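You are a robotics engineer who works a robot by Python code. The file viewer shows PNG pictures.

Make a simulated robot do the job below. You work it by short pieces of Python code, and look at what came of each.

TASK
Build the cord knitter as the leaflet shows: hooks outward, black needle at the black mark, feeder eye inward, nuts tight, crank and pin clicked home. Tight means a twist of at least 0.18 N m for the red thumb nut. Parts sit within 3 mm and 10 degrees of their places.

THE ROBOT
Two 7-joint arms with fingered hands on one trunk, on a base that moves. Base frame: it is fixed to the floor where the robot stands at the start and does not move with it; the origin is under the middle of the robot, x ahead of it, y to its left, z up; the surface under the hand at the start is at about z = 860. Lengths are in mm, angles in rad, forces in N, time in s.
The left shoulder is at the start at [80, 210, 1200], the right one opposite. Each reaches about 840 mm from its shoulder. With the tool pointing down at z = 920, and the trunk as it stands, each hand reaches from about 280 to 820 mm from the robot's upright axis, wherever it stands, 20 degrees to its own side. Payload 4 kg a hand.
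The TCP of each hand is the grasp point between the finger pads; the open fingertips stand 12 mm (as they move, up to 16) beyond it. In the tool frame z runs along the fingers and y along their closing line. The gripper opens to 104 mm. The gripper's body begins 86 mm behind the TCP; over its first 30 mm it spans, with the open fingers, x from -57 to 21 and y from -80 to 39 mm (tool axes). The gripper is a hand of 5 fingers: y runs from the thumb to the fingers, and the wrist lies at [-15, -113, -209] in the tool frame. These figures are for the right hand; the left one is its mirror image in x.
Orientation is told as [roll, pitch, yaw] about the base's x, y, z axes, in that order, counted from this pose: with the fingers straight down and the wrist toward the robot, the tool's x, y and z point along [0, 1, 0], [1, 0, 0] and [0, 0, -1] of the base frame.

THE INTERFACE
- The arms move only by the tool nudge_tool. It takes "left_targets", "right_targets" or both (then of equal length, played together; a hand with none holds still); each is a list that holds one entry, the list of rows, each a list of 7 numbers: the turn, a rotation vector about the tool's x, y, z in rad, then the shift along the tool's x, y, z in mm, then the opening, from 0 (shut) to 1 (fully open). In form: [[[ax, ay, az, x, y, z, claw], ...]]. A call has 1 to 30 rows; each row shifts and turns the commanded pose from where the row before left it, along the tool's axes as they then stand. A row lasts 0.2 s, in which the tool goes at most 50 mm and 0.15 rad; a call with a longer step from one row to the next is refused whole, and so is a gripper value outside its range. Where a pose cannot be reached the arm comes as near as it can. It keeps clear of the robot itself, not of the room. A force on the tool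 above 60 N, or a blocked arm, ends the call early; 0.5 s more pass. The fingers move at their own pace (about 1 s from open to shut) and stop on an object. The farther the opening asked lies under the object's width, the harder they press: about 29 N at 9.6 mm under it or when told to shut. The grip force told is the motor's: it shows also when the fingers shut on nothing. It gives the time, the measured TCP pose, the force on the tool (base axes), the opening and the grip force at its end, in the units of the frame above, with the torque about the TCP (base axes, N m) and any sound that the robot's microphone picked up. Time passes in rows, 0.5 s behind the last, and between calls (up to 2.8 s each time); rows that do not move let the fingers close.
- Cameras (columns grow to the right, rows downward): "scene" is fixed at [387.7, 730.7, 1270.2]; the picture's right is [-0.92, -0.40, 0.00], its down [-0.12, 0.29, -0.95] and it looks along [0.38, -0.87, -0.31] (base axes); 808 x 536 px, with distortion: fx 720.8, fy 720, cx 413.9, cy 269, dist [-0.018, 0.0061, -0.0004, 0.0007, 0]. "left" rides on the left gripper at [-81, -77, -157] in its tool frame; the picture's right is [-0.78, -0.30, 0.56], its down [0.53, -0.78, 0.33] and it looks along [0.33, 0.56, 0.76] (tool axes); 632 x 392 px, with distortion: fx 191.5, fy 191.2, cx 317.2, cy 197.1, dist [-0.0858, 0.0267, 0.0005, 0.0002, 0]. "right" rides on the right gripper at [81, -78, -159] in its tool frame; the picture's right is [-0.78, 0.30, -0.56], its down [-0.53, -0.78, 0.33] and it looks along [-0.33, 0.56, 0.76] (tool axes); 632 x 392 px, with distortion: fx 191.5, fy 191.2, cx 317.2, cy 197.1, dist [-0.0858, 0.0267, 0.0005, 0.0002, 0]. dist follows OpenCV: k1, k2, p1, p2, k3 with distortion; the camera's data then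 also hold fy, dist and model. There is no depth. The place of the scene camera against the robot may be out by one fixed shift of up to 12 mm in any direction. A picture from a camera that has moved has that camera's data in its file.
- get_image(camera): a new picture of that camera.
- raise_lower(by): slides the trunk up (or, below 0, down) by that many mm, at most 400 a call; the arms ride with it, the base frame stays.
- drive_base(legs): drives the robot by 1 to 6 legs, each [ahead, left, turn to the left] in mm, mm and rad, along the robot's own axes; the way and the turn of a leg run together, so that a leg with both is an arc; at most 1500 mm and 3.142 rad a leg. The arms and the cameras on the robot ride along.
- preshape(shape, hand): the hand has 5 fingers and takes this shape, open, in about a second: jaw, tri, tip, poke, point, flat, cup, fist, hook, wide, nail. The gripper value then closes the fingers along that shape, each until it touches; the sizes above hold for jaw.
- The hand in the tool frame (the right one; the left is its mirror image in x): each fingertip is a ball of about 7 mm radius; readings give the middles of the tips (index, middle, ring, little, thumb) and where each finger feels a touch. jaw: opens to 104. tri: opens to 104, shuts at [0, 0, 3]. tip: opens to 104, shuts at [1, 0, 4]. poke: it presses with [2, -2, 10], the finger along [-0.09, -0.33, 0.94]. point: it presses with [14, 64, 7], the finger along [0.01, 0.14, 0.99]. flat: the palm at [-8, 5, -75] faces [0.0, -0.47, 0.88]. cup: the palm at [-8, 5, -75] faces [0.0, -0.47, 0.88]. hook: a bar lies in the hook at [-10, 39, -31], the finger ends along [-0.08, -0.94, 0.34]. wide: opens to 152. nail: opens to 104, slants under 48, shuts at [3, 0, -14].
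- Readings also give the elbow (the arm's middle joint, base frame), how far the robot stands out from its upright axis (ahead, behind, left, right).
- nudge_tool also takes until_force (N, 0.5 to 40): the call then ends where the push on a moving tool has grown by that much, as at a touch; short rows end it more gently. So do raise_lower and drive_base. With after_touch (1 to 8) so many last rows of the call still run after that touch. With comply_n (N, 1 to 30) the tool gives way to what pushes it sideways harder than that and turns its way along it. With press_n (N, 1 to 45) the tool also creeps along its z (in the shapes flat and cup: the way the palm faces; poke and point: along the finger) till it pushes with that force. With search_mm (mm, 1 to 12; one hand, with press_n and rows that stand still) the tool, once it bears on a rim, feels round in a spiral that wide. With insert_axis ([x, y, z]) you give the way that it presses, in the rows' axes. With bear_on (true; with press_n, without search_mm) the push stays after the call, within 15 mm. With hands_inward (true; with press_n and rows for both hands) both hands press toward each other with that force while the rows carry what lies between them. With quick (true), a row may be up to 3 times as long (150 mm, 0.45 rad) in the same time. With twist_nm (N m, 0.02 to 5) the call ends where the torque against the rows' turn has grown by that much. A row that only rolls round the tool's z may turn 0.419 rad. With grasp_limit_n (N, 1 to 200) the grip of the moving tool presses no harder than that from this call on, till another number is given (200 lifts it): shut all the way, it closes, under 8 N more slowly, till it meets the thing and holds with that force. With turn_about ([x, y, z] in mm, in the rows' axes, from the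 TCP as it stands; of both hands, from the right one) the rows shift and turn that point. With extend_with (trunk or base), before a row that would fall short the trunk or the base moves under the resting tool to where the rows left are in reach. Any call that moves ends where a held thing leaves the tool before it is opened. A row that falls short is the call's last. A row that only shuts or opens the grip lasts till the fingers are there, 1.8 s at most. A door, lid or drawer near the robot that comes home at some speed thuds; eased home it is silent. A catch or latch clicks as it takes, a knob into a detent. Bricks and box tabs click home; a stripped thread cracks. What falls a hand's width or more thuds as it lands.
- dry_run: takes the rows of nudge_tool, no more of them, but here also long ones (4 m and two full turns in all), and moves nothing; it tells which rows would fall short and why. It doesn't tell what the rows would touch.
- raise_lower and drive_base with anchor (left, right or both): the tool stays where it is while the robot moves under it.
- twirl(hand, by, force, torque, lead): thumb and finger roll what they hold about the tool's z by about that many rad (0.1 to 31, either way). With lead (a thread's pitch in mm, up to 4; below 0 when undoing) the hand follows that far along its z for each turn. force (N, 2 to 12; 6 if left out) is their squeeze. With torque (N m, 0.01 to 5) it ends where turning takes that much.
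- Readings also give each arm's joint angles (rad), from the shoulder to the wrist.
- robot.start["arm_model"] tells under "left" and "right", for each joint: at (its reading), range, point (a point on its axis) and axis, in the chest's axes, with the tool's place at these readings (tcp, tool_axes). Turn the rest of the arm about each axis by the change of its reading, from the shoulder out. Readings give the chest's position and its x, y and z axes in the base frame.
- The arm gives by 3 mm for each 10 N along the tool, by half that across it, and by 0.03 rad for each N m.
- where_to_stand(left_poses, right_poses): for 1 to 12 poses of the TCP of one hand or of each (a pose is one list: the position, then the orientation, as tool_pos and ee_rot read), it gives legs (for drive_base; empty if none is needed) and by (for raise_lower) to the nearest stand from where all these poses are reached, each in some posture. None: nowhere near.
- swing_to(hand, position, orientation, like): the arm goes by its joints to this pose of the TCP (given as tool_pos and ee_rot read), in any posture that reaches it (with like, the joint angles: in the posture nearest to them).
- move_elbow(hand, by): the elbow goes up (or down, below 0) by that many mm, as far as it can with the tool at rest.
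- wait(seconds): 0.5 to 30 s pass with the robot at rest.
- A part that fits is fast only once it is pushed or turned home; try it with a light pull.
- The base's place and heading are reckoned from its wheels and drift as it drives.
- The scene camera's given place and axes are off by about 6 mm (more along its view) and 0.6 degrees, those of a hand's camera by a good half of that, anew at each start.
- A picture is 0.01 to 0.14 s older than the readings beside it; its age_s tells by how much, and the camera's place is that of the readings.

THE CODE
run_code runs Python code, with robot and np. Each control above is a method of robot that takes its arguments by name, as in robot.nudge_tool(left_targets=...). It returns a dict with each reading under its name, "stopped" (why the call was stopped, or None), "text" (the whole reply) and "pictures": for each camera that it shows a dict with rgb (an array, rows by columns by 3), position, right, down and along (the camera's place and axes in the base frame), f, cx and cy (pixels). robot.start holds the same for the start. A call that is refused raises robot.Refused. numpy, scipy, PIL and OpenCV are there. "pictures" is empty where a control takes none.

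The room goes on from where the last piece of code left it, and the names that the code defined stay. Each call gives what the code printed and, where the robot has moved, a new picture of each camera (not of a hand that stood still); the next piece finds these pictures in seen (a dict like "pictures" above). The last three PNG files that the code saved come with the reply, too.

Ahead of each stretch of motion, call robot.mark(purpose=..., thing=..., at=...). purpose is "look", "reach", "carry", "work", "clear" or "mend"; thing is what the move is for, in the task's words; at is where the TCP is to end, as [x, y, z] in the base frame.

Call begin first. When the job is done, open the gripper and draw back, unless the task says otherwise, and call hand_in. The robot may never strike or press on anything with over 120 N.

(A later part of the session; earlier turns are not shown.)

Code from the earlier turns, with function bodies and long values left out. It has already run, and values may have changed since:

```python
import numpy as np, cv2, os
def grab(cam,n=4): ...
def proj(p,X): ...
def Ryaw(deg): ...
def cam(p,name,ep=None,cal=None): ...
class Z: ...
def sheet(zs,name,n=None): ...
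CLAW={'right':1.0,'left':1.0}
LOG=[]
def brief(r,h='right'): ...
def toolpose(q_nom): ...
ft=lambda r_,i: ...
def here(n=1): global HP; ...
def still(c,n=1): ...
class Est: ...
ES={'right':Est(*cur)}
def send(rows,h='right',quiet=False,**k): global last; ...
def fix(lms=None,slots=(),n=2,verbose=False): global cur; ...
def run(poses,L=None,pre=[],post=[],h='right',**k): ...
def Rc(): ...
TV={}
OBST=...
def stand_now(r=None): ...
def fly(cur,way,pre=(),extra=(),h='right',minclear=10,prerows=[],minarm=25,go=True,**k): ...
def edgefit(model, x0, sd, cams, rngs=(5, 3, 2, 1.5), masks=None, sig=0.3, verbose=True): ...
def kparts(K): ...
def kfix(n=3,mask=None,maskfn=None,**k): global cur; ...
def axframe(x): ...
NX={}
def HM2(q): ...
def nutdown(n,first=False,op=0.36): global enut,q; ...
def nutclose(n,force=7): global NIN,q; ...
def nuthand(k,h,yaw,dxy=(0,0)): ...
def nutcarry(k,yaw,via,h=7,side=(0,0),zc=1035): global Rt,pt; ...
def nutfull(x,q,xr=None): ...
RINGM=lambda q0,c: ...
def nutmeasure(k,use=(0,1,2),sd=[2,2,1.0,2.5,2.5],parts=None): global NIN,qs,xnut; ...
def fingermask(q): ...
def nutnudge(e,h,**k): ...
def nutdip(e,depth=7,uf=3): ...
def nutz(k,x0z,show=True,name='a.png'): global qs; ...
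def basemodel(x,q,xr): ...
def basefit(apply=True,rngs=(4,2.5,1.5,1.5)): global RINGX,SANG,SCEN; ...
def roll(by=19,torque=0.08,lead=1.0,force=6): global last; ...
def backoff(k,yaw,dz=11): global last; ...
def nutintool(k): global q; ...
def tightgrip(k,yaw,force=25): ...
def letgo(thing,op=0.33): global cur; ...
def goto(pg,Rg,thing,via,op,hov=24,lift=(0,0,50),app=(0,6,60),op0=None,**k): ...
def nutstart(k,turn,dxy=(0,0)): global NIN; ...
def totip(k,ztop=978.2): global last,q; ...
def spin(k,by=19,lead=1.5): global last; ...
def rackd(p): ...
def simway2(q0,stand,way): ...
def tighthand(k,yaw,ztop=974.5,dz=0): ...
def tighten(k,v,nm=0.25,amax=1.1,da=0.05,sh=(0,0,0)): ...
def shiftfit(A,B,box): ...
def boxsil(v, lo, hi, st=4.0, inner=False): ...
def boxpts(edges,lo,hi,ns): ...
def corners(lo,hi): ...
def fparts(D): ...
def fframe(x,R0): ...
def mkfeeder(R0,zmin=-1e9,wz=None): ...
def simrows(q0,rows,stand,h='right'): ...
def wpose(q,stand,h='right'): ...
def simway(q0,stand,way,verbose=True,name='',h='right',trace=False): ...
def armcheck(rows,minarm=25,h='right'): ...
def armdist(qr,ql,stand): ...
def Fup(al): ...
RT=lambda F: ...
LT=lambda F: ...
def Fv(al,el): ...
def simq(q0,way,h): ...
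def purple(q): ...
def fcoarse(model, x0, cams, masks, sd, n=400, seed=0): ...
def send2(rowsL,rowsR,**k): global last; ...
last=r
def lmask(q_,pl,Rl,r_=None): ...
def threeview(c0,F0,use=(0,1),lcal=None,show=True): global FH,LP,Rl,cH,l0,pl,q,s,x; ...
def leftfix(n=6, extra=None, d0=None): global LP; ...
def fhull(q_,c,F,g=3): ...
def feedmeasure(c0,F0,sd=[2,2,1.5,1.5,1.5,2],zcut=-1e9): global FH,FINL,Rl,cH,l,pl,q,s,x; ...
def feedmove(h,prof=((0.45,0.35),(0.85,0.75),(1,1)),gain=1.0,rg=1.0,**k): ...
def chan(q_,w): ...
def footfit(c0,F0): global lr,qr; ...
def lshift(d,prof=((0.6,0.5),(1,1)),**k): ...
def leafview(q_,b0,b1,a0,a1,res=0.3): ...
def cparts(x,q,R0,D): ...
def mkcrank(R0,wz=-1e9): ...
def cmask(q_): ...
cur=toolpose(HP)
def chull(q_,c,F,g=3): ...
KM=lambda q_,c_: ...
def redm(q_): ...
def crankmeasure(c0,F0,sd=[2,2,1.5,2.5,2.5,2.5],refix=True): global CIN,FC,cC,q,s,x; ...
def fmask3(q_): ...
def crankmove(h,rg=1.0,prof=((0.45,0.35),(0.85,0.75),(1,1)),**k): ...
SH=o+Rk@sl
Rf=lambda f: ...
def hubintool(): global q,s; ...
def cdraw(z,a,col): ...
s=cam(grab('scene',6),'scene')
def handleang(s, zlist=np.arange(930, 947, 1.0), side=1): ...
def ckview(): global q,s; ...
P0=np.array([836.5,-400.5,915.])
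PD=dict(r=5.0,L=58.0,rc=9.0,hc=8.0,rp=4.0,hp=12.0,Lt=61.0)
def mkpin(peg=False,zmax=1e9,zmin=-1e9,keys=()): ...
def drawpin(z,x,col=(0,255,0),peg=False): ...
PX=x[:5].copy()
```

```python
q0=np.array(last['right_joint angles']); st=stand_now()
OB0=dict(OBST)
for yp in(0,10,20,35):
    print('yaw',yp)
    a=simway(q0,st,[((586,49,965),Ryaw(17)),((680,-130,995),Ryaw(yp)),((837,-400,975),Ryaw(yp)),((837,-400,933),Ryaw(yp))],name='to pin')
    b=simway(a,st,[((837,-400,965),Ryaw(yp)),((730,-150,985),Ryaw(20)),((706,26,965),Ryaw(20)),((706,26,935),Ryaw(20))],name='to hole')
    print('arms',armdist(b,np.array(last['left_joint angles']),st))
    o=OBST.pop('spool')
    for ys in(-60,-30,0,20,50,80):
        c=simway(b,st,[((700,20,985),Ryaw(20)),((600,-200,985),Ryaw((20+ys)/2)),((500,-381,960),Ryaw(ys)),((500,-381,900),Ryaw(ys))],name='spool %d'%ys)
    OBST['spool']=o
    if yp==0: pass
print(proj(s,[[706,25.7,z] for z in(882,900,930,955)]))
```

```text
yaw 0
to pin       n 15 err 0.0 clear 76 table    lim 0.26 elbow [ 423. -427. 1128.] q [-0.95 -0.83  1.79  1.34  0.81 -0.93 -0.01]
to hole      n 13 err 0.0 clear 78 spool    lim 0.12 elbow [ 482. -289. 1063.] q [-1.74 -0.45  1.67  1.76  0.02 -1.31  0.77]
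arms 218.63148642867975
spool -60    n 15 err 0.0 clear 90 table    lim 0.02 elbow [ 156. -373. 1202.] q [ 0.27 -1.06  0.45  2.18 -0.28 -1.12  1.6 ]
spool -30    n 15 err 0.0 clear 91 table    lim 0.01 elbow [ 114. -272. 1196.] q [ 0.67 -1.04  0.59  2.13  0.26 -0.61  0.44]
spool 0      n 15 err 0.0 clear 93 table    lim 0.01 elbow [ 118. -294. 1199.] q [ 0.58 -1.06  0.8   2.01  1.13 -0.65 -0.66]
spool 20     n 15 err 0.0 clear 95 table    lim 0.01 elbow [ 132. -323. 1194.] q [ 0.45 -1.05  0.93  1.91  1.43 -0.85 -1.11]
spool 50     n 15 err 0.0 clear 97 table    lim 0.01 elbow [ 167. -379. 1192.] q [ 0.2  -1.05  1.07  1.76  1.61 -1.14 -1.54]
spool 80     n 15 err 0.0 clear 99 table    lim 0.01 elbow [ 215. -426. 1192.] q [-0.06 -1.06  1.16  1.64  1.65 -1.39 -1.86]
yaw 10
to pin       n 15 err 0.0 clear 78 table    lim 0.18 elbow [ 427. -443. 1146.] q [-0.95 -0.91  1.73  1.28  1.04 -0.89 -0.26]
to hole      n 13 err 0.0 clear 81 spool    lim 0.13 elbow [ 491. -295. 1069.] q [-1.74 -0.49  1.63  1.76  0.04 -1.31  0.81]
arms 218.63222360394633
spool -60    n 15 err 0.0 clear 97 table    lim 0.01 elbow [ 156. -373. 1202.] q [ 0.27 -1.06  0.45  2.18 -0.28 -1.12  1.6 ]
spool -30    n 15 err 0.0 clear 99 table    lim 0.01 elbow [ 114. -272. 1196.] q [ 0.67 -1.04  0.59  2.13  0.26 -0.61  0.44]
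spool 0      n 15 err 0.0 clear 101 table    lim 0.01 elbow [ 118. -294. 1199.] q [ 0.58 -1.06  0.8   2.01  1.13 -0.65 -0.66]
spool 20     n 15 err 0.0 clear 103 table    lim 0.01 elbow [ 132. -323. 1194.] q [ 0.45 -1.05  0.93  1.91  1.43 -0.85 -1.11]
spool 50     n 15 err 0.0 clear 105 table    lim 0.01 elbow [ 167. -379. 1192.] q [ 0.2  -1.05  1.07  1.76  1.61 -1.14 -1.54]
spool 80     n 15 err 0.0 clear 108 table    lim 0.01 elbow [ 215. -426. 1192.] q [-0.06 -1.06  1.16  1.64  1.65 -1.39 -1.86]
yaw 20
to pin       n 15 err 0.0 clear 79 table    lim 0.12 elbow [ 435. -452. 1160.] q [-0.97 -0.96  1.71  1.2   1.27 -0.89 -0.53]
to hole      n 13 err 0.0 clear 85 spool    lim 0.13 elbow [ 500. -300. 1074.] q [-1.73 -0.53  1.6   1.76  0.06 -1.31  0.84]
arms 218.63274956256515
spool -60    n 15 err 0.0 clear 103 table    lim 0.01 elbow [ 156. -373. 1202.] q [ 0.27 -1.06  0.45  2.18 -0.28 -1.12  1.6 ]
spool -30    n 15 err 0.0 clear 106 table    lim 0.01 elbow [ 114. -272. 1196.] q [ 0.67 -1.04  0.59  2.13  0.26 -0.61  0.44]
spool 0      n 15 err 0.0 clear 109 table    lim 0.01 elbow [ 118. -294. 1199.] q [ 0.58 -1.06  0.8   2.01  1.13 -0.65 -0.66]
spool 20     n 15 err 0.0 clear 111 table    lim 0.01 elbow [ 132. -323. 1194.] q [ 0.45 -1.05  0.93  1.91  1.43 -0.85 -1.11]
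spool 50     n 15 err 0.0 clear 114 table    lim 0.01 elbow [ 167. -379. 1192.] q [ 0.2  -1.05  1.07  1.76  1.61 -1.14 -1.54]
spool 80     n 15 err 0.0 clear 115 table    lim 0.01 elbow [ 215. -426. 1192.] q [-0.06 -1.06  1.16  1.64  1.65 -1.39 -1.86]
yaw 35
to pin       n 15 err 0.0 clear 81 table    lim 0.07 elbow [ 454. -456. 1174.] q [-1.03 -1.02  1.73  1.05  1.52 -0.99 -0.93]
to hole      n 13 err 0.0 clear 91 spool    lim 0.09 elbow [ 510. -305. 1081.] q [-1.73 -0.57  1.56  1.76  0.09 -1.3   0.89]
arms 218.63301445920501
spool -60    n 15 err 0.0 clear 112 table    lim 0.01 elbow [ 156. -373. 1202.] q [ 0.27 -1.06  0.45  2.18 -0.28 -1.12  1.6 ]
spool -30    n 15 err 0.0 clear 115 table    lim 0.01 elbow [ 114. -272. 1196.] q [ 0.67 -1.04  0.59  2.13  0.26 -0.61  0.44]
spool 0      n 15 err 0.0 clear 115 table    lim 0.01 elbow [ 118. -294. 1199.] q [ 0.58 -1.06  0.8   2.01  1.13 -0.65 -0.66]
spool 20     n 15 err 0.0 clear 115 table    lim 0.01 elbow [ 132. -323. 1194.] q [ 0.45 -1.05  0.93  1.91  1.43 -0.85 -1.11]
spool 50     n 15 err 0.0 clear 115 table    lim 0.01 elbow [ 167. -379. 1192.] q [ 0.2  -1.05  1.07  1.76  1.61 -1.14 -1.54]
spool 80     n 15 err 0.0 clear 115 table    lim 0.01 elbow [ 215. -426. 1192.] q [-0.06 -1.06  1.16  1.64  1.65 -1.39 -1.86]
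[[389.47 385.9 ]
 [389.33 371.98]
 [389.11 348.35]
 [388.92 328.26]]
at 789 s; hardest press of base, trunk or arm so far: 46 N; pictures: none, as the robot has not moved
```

```python
p,R=cur; robot.mark(purpose='clear',thing='crank',at=(p+[0,0,45]).tolist())
r=send(still(0.33),quiet=True); t=r.get('right_touch'); print(t,r.get('heard'),r['right_gripper_width'],r['right_contact_force'],r['right_moment'])
if (t and any(a is not None for a in t)) or r.get('heard'): raise RuntimeError('touch')
q=kfix(2,maskfn=lambda q_,c_:KM(q_,c_)|HM2(q_),verbose=False); ES['right']=Est(cur[0],Rc()); ES['right'].L=0
s=cam(grab('scene',4),'scene'); print('handle',handleang(s))
pgP=np.array([837.0,-400.5,933.0]); RgP=Ryaw(12); p,R=ES['right'].base(100)
robot.mark(purpose='reach',thing='pin',at=pgP.tolist())
way=[(p+[0,0,48],R,0.35),((668,-130,1000),Ryaw(14),0.6),(pgP+[-12,18,56],RgP,0.85),(pgP+[0,0,44],RgP,0.9)]
r=fly(cur,way,pre=[(p+[0,0,9],R,0.33)],blend=0.55,wmax=0.148); print(r.get('heard'))
r=robot.preshape(shape='tip',hand='right'); last=r; CLAW['right']=1.0; brief(r); print(r['right_fingertips'])
here(5); q=cam(HP,'right'); cur=toolpose(HP); s=cam(grab('scene',5),'scene'); TV['pinh']=q
zs=[drawpin(Z(v,P0+[0,0,5],40,10,1.1),PX) for v in(q,s)]; sheet(zs,'a.png'); print('handle',handleang(s))
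```

```text
None None 33.4 [0.3, 0.1, -0.6] [0.0, 0.02, -0.01]
handle (np.float64(-92.75), np.float64(6.165156902008419))
15 rows; leaflet clearance 118; every row is in reach
arm: err 0.0 clear 76 (table) lim 0.16 elbow [ 429. -457. 1166.] q [-0.93 -0.99  1.77  1.36  1.11 -0.99 -0.25]
t 794.2 stop None pos [ 840.9 -397.3  978.6] rpy [ 0.   -0.23 12.15] F [0.1, 0.5, -0.1] M [0.01, 0.01, 0.03] w 94.7 g 0.2 elbow [434.3, -449.1, 1151.2] q [-0.951, -0.951, 1.831, 1.363, 1.065, -1.023, -0.26] tips [9.0, 54.6, 3.7] [-1.1, -55.0, 3.1] {"right joints allow a turn about the tool's z of": [2.793, -1.222], 'hardest press of base, trunk or arm so far': '46 N', 'stops so far': 1}
None
t 795.1 stop None pos [ 840.9 -397.5  978.6] rpy [ 0.   -0.23 12.15] F [-0.2, -0.2, 0.0] M [-0.01, 0.0, -0.01] w 99.9 g 0.1 elbow [430.0, -451.6, 1149.5] q [-0.951, -0.951, 1.831, 1.363, 1.065, -1.023, -0.26] tips [0.2, 54.7, 2.8] [-0.3, -59.1, 1.6] {'hardest press of base, trunk or arm so far': '46 N', 'stops so far': 1}
[[0.2, 54.7, 2.8], [-9.4, -2.7, -46.0], [-25.4, -7.5, -56.0], [-36.5, -8.5, -61.9], [-0.3, -59.1, 1.6]]
handle (np.float64(-110.25), np.float64(6.574579534517222))
at 795 s; hardest press of base, trunk or arm so far: 46 N; pictures: scene, right, a.png
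```

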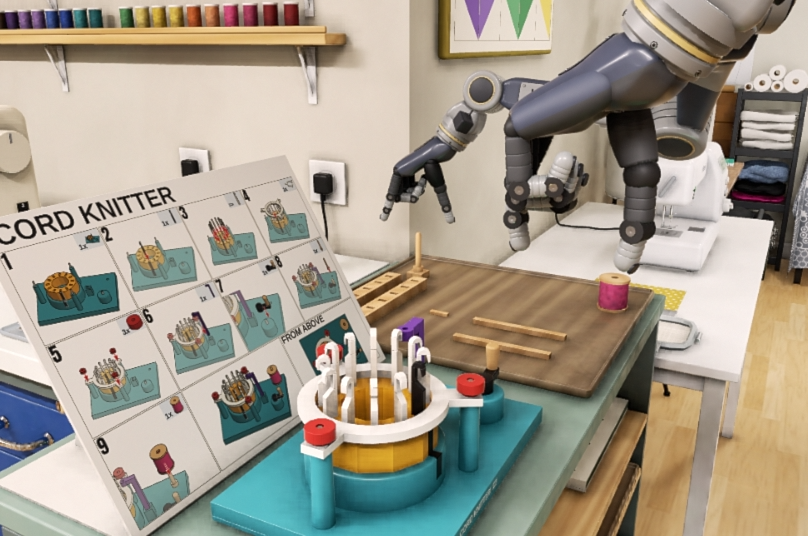

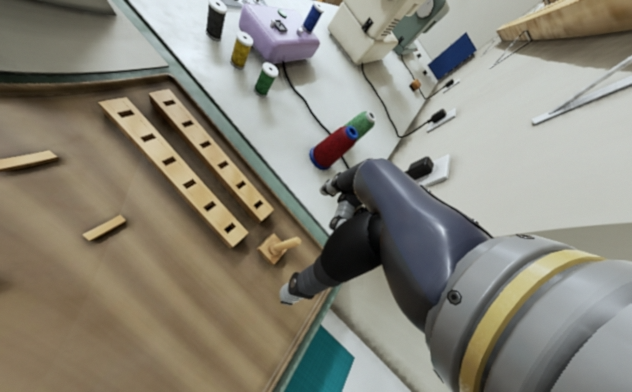

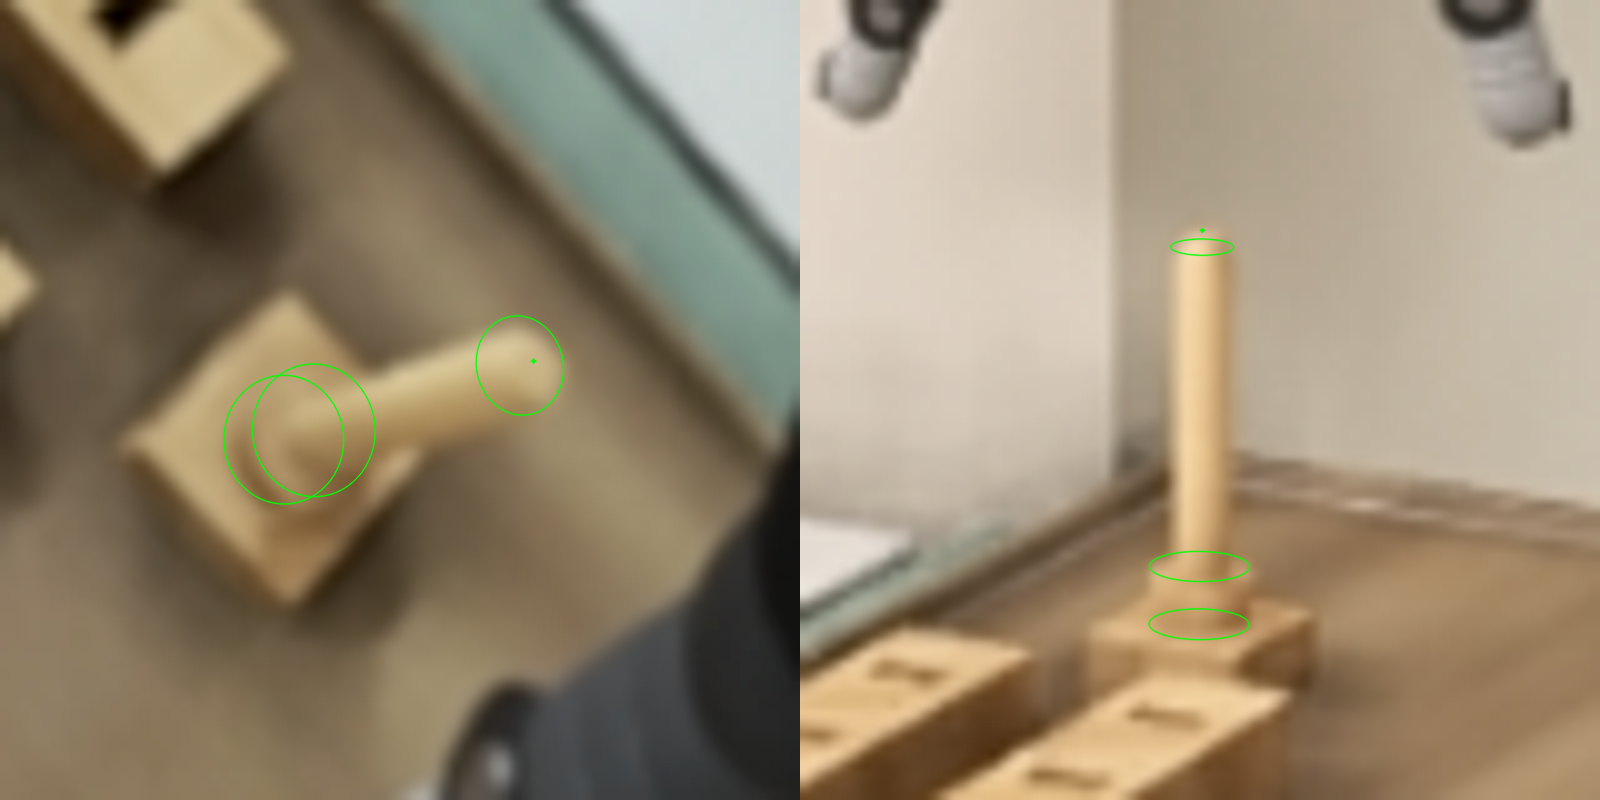

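```python
PD.update(r=5.2,rc=8.7,hc=8.0,L=59.5,Lt=63.5); PX=np.array([837.0,-400.5,888.3,0,0])
def mkpin(peg=False,zmax=1e9,zmin=-1e9,keys=(),collar=True,cap=False):
    def model(x,q,xr=None):
        D=dict(PD); D.update(dict(zip(keys,x[5:]))); c,R=axframe(x); z=R[:,2]
        v=R.T@(q['position']-c); a0=np.arctan2(v[1],v[0]); P=[];T=[]
        def sides(r,z0,z1,m):
            da=np.arccos(min(r/np.hypot(v[0],v[1]),1)); zz=np.linspace(z0,z1,m)
            for s_ in(1,-1): P.append(np.c_[np.full(m,r*np.cos(a0+s_*da)),np.full(m,r*np.sin(a0+s_*da)),zz]); T.append(np.tile([0,0,1.*s_],(m,1)))
        def arc(r,z_,t): P.append(np.c_[r*np.cos(t),r*np.sin(t),np.full(len(t),z_)]); T.append(np.c_[-np.sin(t),np.cos(t),0*t])
        sides(D['r'],max(12,zmin),min(D['L']-2,zmax),16)
        if collar:
            arc(D['rc'],-D['hc'],a0+np.radians(np.linspace(-80,80,12))); sides(D['rc'],-D['hc']+1,-1,3)
            arc(D['rc'],0,a0+np.radians(np.r_[np.linspace(92,130,3),np.linspace(230,268,3)]))
        if peg: arc(D['rp'],-D['hc']-D['hp'],a0+np.radians(np.linspace(-80,80,8)))
        return c+np.vstack(P)@R.T,np.vstack(T)@R.T
    return model
q=fix(verbose=True); print(cur[0])
x=edgefit(mkpin(),PX,[2,2,0.3,0.3,0.3],[q,s],rngs=(2.5,1.5,1.5)); print('in tool',cur[1].T@(x[:3]+[0,0,45]-cur[0]))
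zs=[drawpin(Z(v,P0+[0,0,5],40,10,1.1),x).dot(mkpin()(x,v)[0],(0,0,255),1) for v in(q,s)]
z=Z(s,np.array([SH[0],SH[1]-12,930.]),40,10,1.3); cdraw(z,-95,(0,255,0)); z.circ([SH[0],SH[1],924.8],11,(255,0,255)); zs.append(z)
zs.append(Z(s,np.array([500,-381,895.]),40,10,1.1))
sheet(zs,'a.png',2)
```

```text
pnp [0. 0. 0.] [0. 0. 0.] res {}
[ 839.85 -397.69  979.55]
fit [ 836.81 -401.59  888.51    0.21   -0.18] bloom [-0.08  0.06] med res [(0.14, 43), (0.07, 52)]
in tool [-3.06 -3.89 46.05]
at 795 s; hardest press of base, trunk or arm so far: 46 N; pictures: a.png
```

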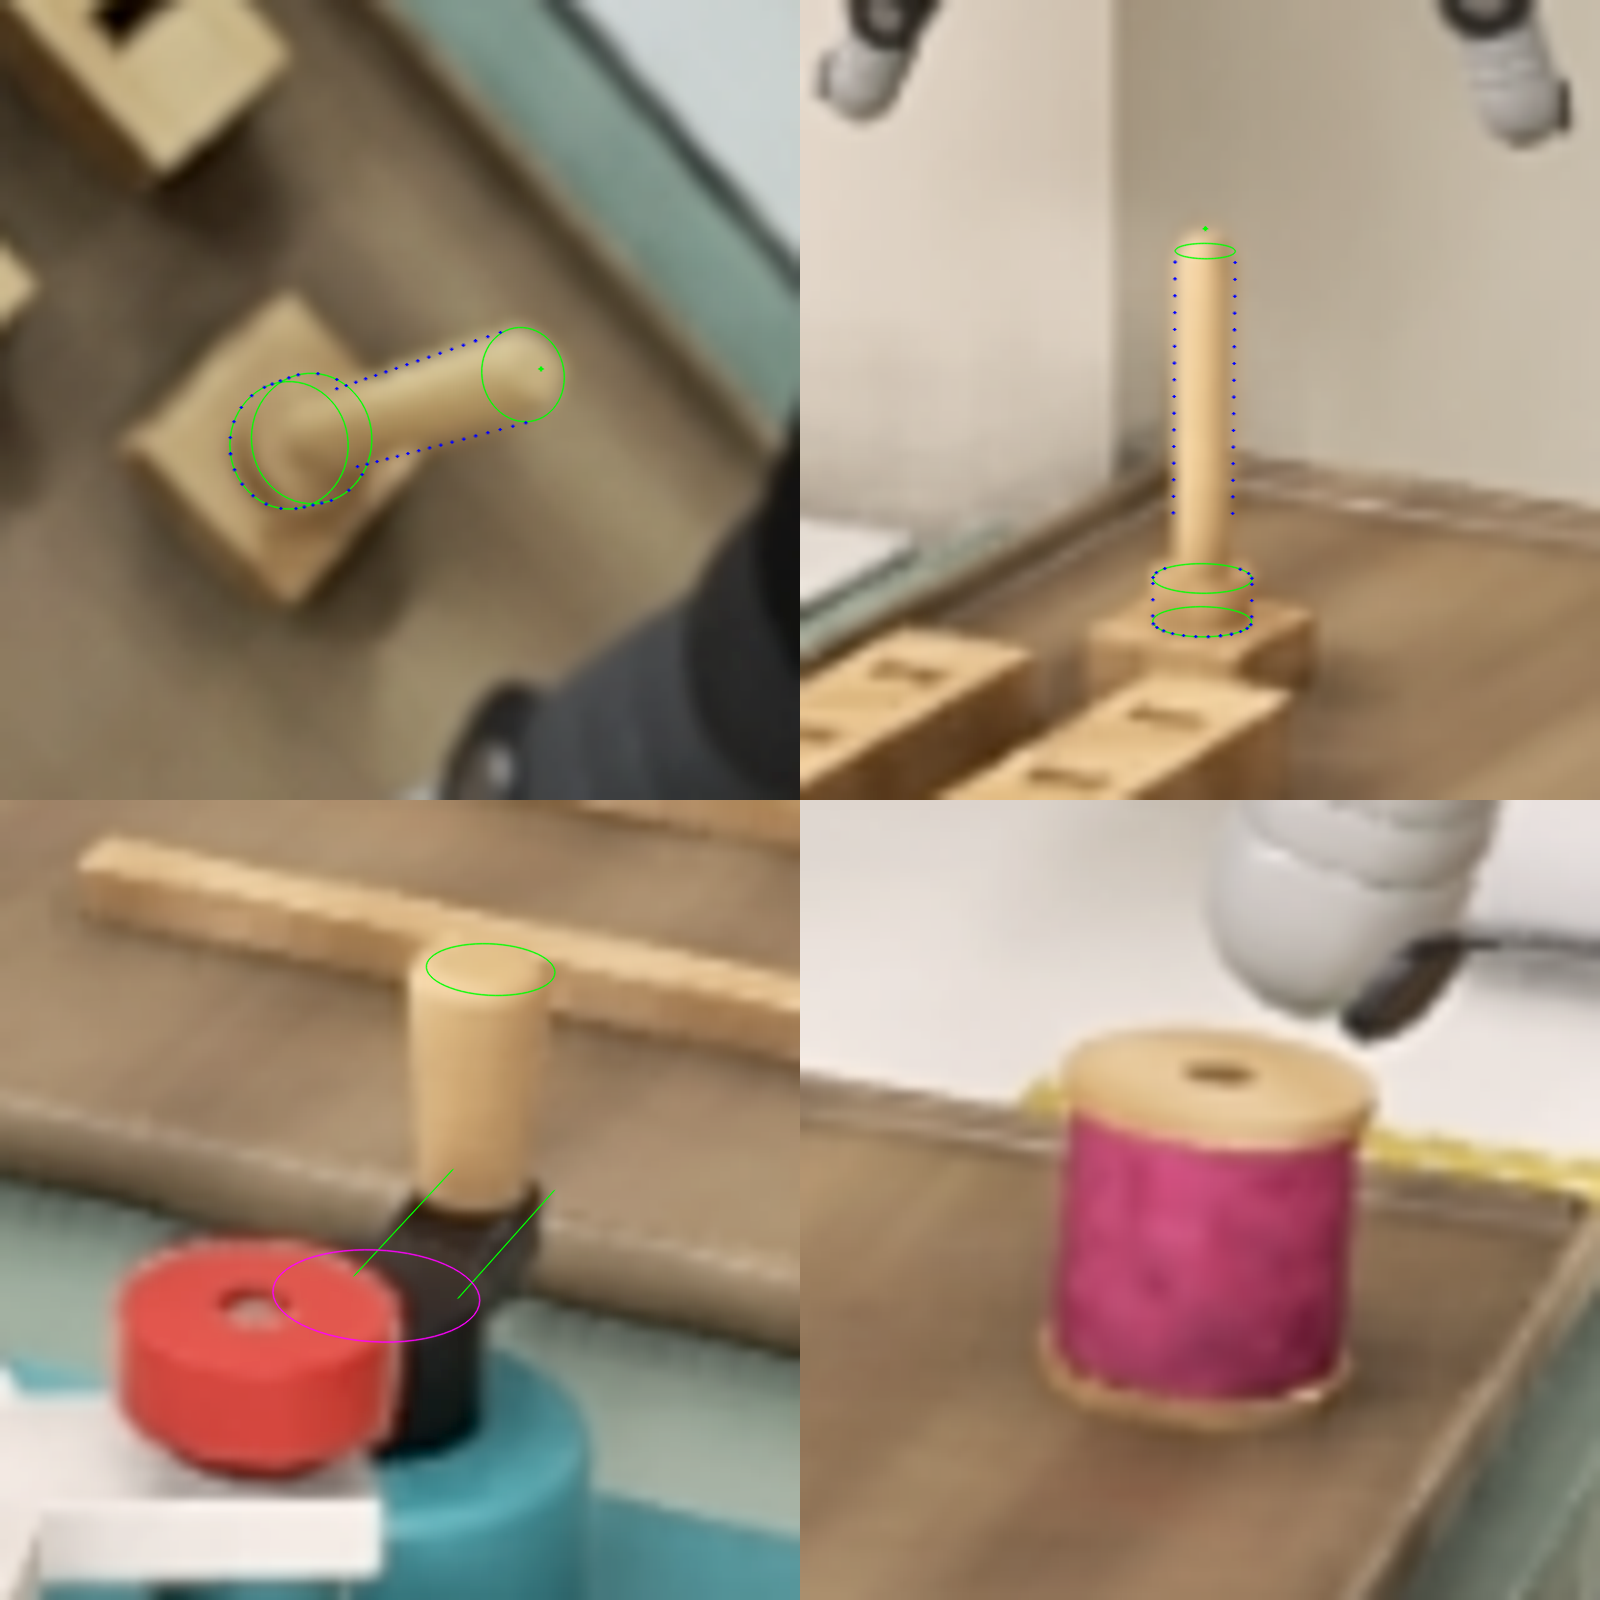

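```python
PX=x.copy(); R=Rc(); pgP=np.array([x[0],x[1],933.5])+R@[-0.1,0.9,0]; b=ES['right'].base(60); d=pgP-b[0]; print(d)
r=run([(b[0]+[l*d[0],l*d[1],a*d[2]],R,c) for a,l,c in[(0.12,0.4,0.8),(0.35,0.85,0.6),(0.6,1,0.42),(0.82,1,0.28),(0.95,1,0.23),(1,1,0.22)]])
def pinlook(x0,sd=[2,2,0.3,0.3,0.3],peg=False,zmax=1e9,usescene=True,hf=40,refix=None,zmin=-1e9):
    global q,s
    q=fix(n=6) if refix is None else refix(); s=cam(grab('scene',6),'scene')
    x=edgefit(mkpin(peg=peg,zmax=zmax,zmin=zmin),x0,sd,[q,s] if usescene else [q],rngs=(2.5,1.5,1.5),masks=[fmask3(q),fmask3(s)] if usescene else [fmask3(q)])
    c,Rp=axframe(x); a=cur[1].T@Rp[:,2]; o=cur[1].T@(c-cur[0]); g=o+a*(3.3-o[2])/a[2]; print('tcp',cur[0],'pin at pads (tool)',g,'above collar %.1f'%((3.3-o[2])/a[2]),'tips',ft(last,0),ft(last,4))
    zs=[]
    for v in(q,s):
        z=drawpin(Z(v,c+25*Rp[:,2],hf,400//hf,1.1),x,peg=peg).dot(mkpin(peg=peg,zmax=zmax,zmin=zmin)(x,v)[0],(0,0,255),1)
        for i in(0,4): z.ball(cur[0]+cur[1]@ft(last,i),7,(255,0,255))
        zs.append(z)
    sheet(zs,'a.png'); return x,g
x,g=pinlook(PX)
```

```text
[ -1.25  -2.79 -44.84]
t 796.8 stop None pos [ 838.1 -400.4  932.6] rpy [ 0.   -0.11 12.15] F [-0.4, -0.5, -0.1] M [0.0, -0.02, -0.02] w 26.3 g 0.0 elbow [427.1, -436.4, 1136.9] q [-0.946, -0.881, 1.791, 1.283, 1.052, -0.929, -0.335] tips [-0.3, 20.3, 3.8] [-0.1, -21.2, 3.2] {"right joints allow a turn about the tool's z of": [2.618, -1.222], 'hardest press of base, trunk or arm so far': '46 N', 'stops so far': 1}
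fit [ 837.04 -401.61  888.61    0.05   -0.34] bloom [-0.02  0.08] med res [(0.13, 44), (0.12, 46)]
tcp [ 837.35 -400.38  933.25] pin at pads (tool) [-1.11 -0.82  3.3 ] above collar 41.3 tips [-0.3 20.3  3.8] [ -0.1 -21.2   3.2]
at 797 s; hardest press of base, trunk or arm so far: 46 N; pictures: scene, right, a.png
```

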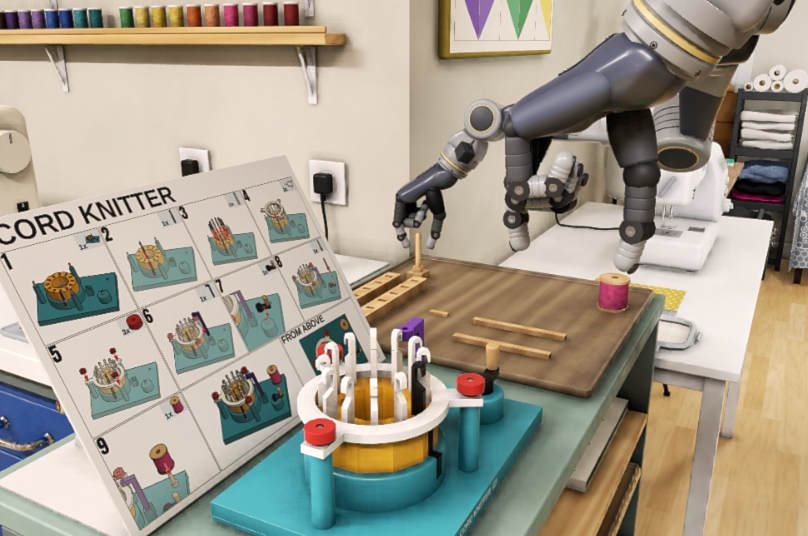

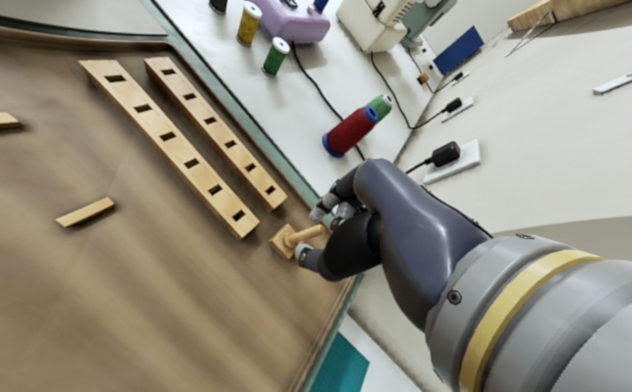

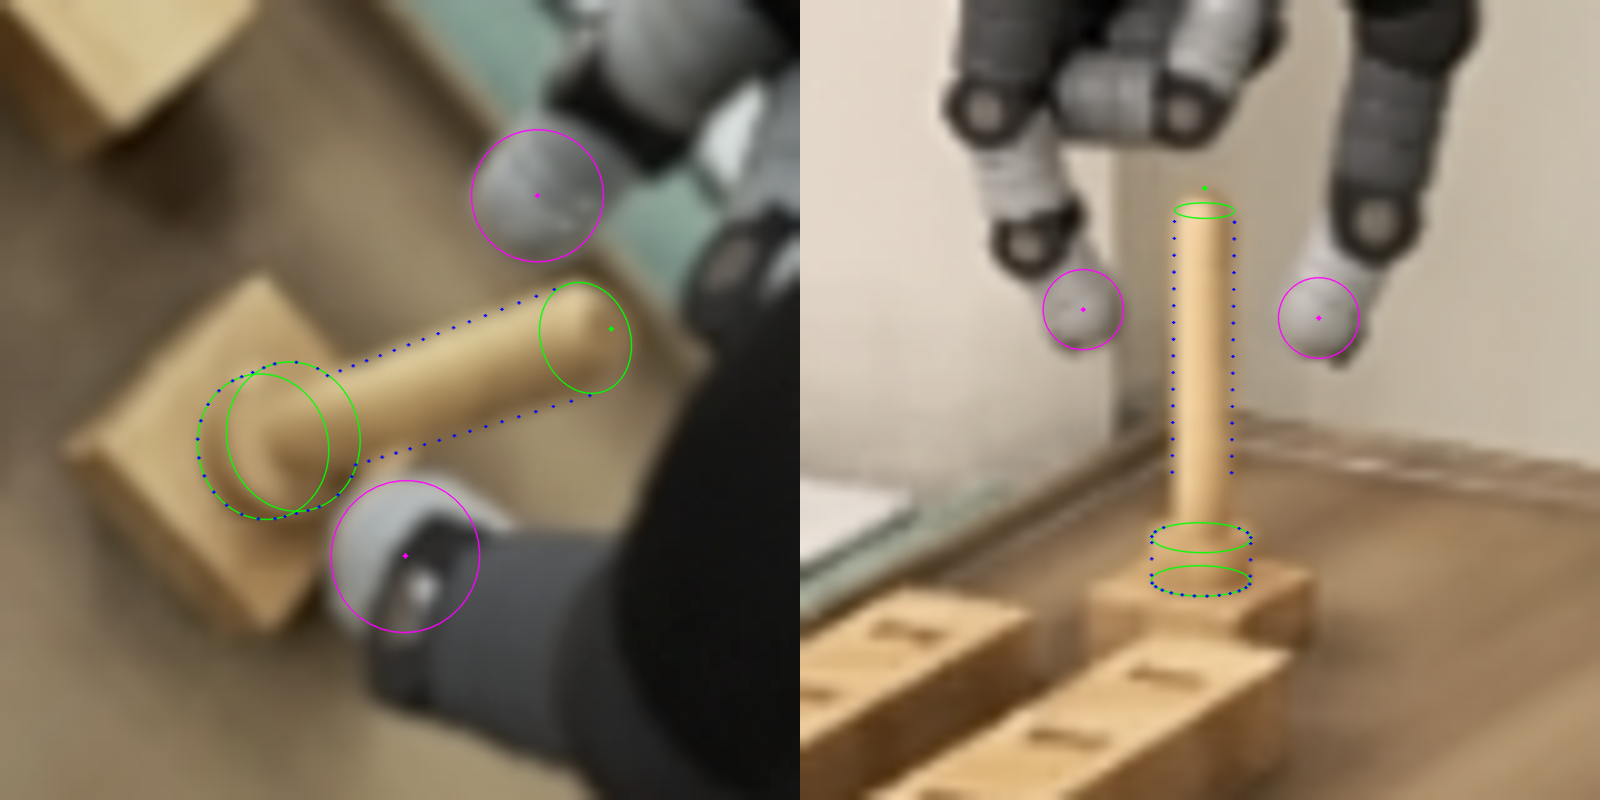

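```python
PX=x.copy()
r=send([[0,0,0,-1.05,-0.1,0,0.17]]+still(0.0),grasp_limit_n=10); print(r['right_fingertips'],r.get('right_touch'))
x,g=pinlook(PX,sd=[1,1,0.3,1.5,1.5])
```

```text
t 798.5 stop None pos [ 836.6 -401.7  931.1] rpy [ 0.   -0.11 12.15] F [0.8, -0.1, 0.0] M [0.0, -0.05, -0.01] w 6.0 g 10.1 elbow [427.1, -436.4, 1136.9] q [-0.944, -0.881, 1.791, 1.279, 1.056, -0.927, -0.34] tips [1.0, 7.6, 4.1] [0.3, -11.2, 2.9] {'right_touch': [[1.2, 4.2, 4.3], None, None, None, [0.1, -6.2, 3.0]], "right joints allow a turn about the tool's z of": [2.618, -1.222], 'hardest press of base, trunk or arm so far': '46 N', 'stops so far': 1}
[[1.0, 7.6, 4.1], [-8.6, -3.3, -51.6], [-24.5, -6.7, -60.4], [-34.9, -7.8, -66.0], [0.3, -11.2, 2.9]] [[1.2, 4.2, 4.3], None, None, None, [0.1, -6.2, 3.0]]
fit [ 836.86 -401.6   888.48    0.08    0.06] bloom [-0.03  0.37] med res [(0.09, 18), (0.26, 40)]
tcp [ 837.85 -401.66  931.96] pin at pads (tool) [ 0.22 -0.93  3.3 ] above collar 40.2 tips [1.  7.6 4.1] [  0.3 -11.2   2.9]
at 799 s; hardest press of base, trunk or arm so far: 46 N; pictures: scene, right, a.png
```

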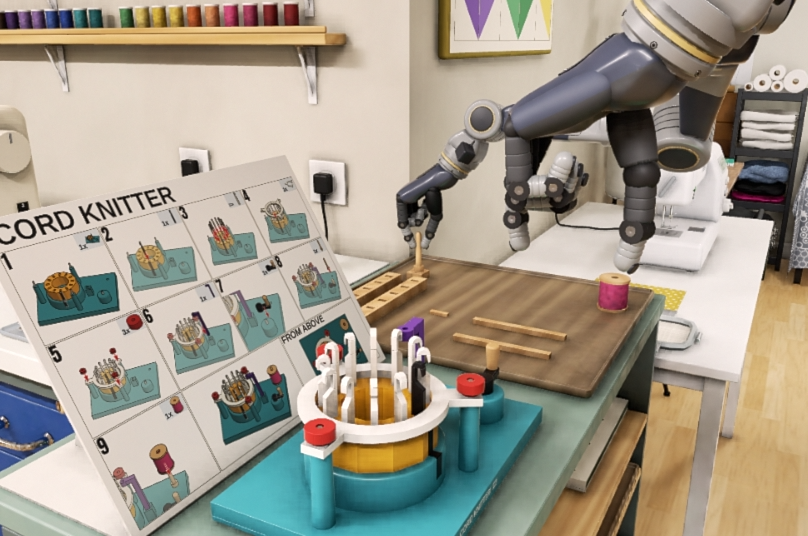

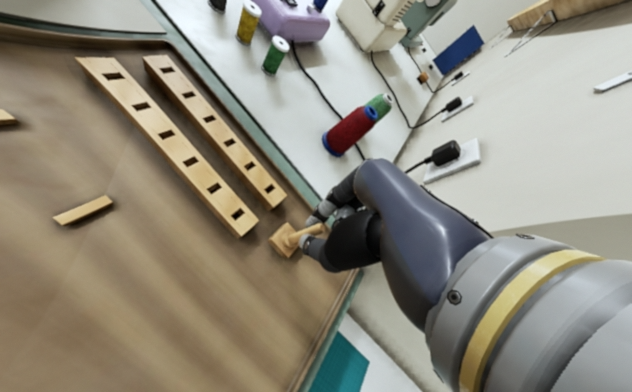

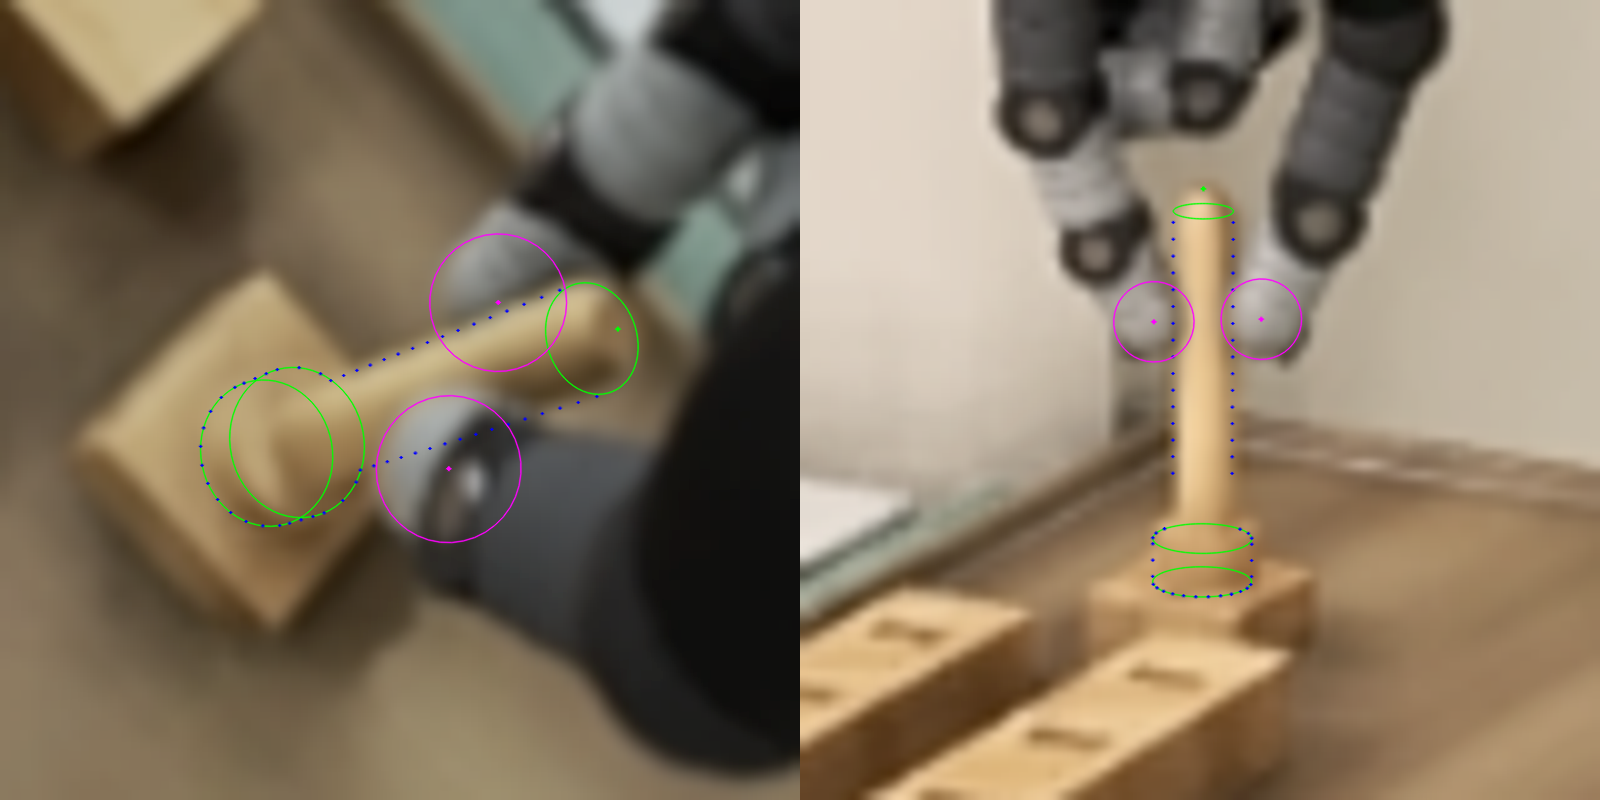

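```python
PX=x.copy(); R=Rc(); u=R.T@np.array([0,0,1.0]); pA=cur[0].copy()
robot.mark(purpose='carry',thing='pin',at=[706,25.7,933])
r=send([[0,0,0,*map(float,u*a),0.0] for a in(2.5,5,7,10,12,8)]); print(r['right_fingertips'],r.get('right_touch'),r.get('heard'))
here(1); dd=toolpose(HP)[0]-pA
x,g=pinlook(PX+np.r_[dd,0,0],sd=[1,1,0.6,2.5,2.5])
z=Z(s,x[:3]+[0,0,-5],22,20,1.1); drawpin(z,x,peg=True); z2=drawpin(Z(q,x[:3]+[0,0,-5],22,20,1.1),x,peg=True); sheet([z,Z(s,x[:3]+[0,0,-5],22,20,1.1),z2,Z(q,x[:3]+[0,0,-5],22,20,1.1)],'b.png',2)
```

```text
t 800.1 stop None pos [ 836.9 -401.5  976.5] rpy [ 0.   -0.23 12.15] F [0.1, -0.2, 0.0] M [0.02, 0.01, -0.03] w 6.1 g 10.3 elbow [429.0, -448.3, 1151.8] q [-0.935, -0.953, 1.819, 1.363, 1.077, -1.014, -0.271] tips [1.0, 7.6, 4.1] [0.3, -11.2, 2.9] {'right_touch': [[0.5, 4.0, 4.3], None, None, None, [0.7, -5.9, 2.5]], "right joints allow a turn about the tool's z of": [2.793, -1.222], 'hardest press of base, trunk or arm so far': '46 N', 'stops so far': 1}
[[1.0, 7.6, 4.1], [-8.4, -2.0, -59.3], [-24.9, -4.2, -65.9], [-37.4, -6.3, -71.5], [0.3, -11.2, 2.9]] [[0.5, 4.0, 4.3], None, None, None, [0.7, -5.9, 2.5]] None
fit [ 835.92 -402.29  932.95    2.14    3.9 ] bloom [-0.07  0.44] med res [(0.08, 26), (0.35, 44)]
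tcp [ 836.7  -401.84  975.59] pin at pads (tool) [-2.27  1.45  3.3 ] above collar 39.5 tips [1.  7.6 4.1] [  0.3 -11.2   2.9]
at 800 s; hardest press of base, trunk or arm so far: 46 N; pictures: scene, right, a.png, b.png
```

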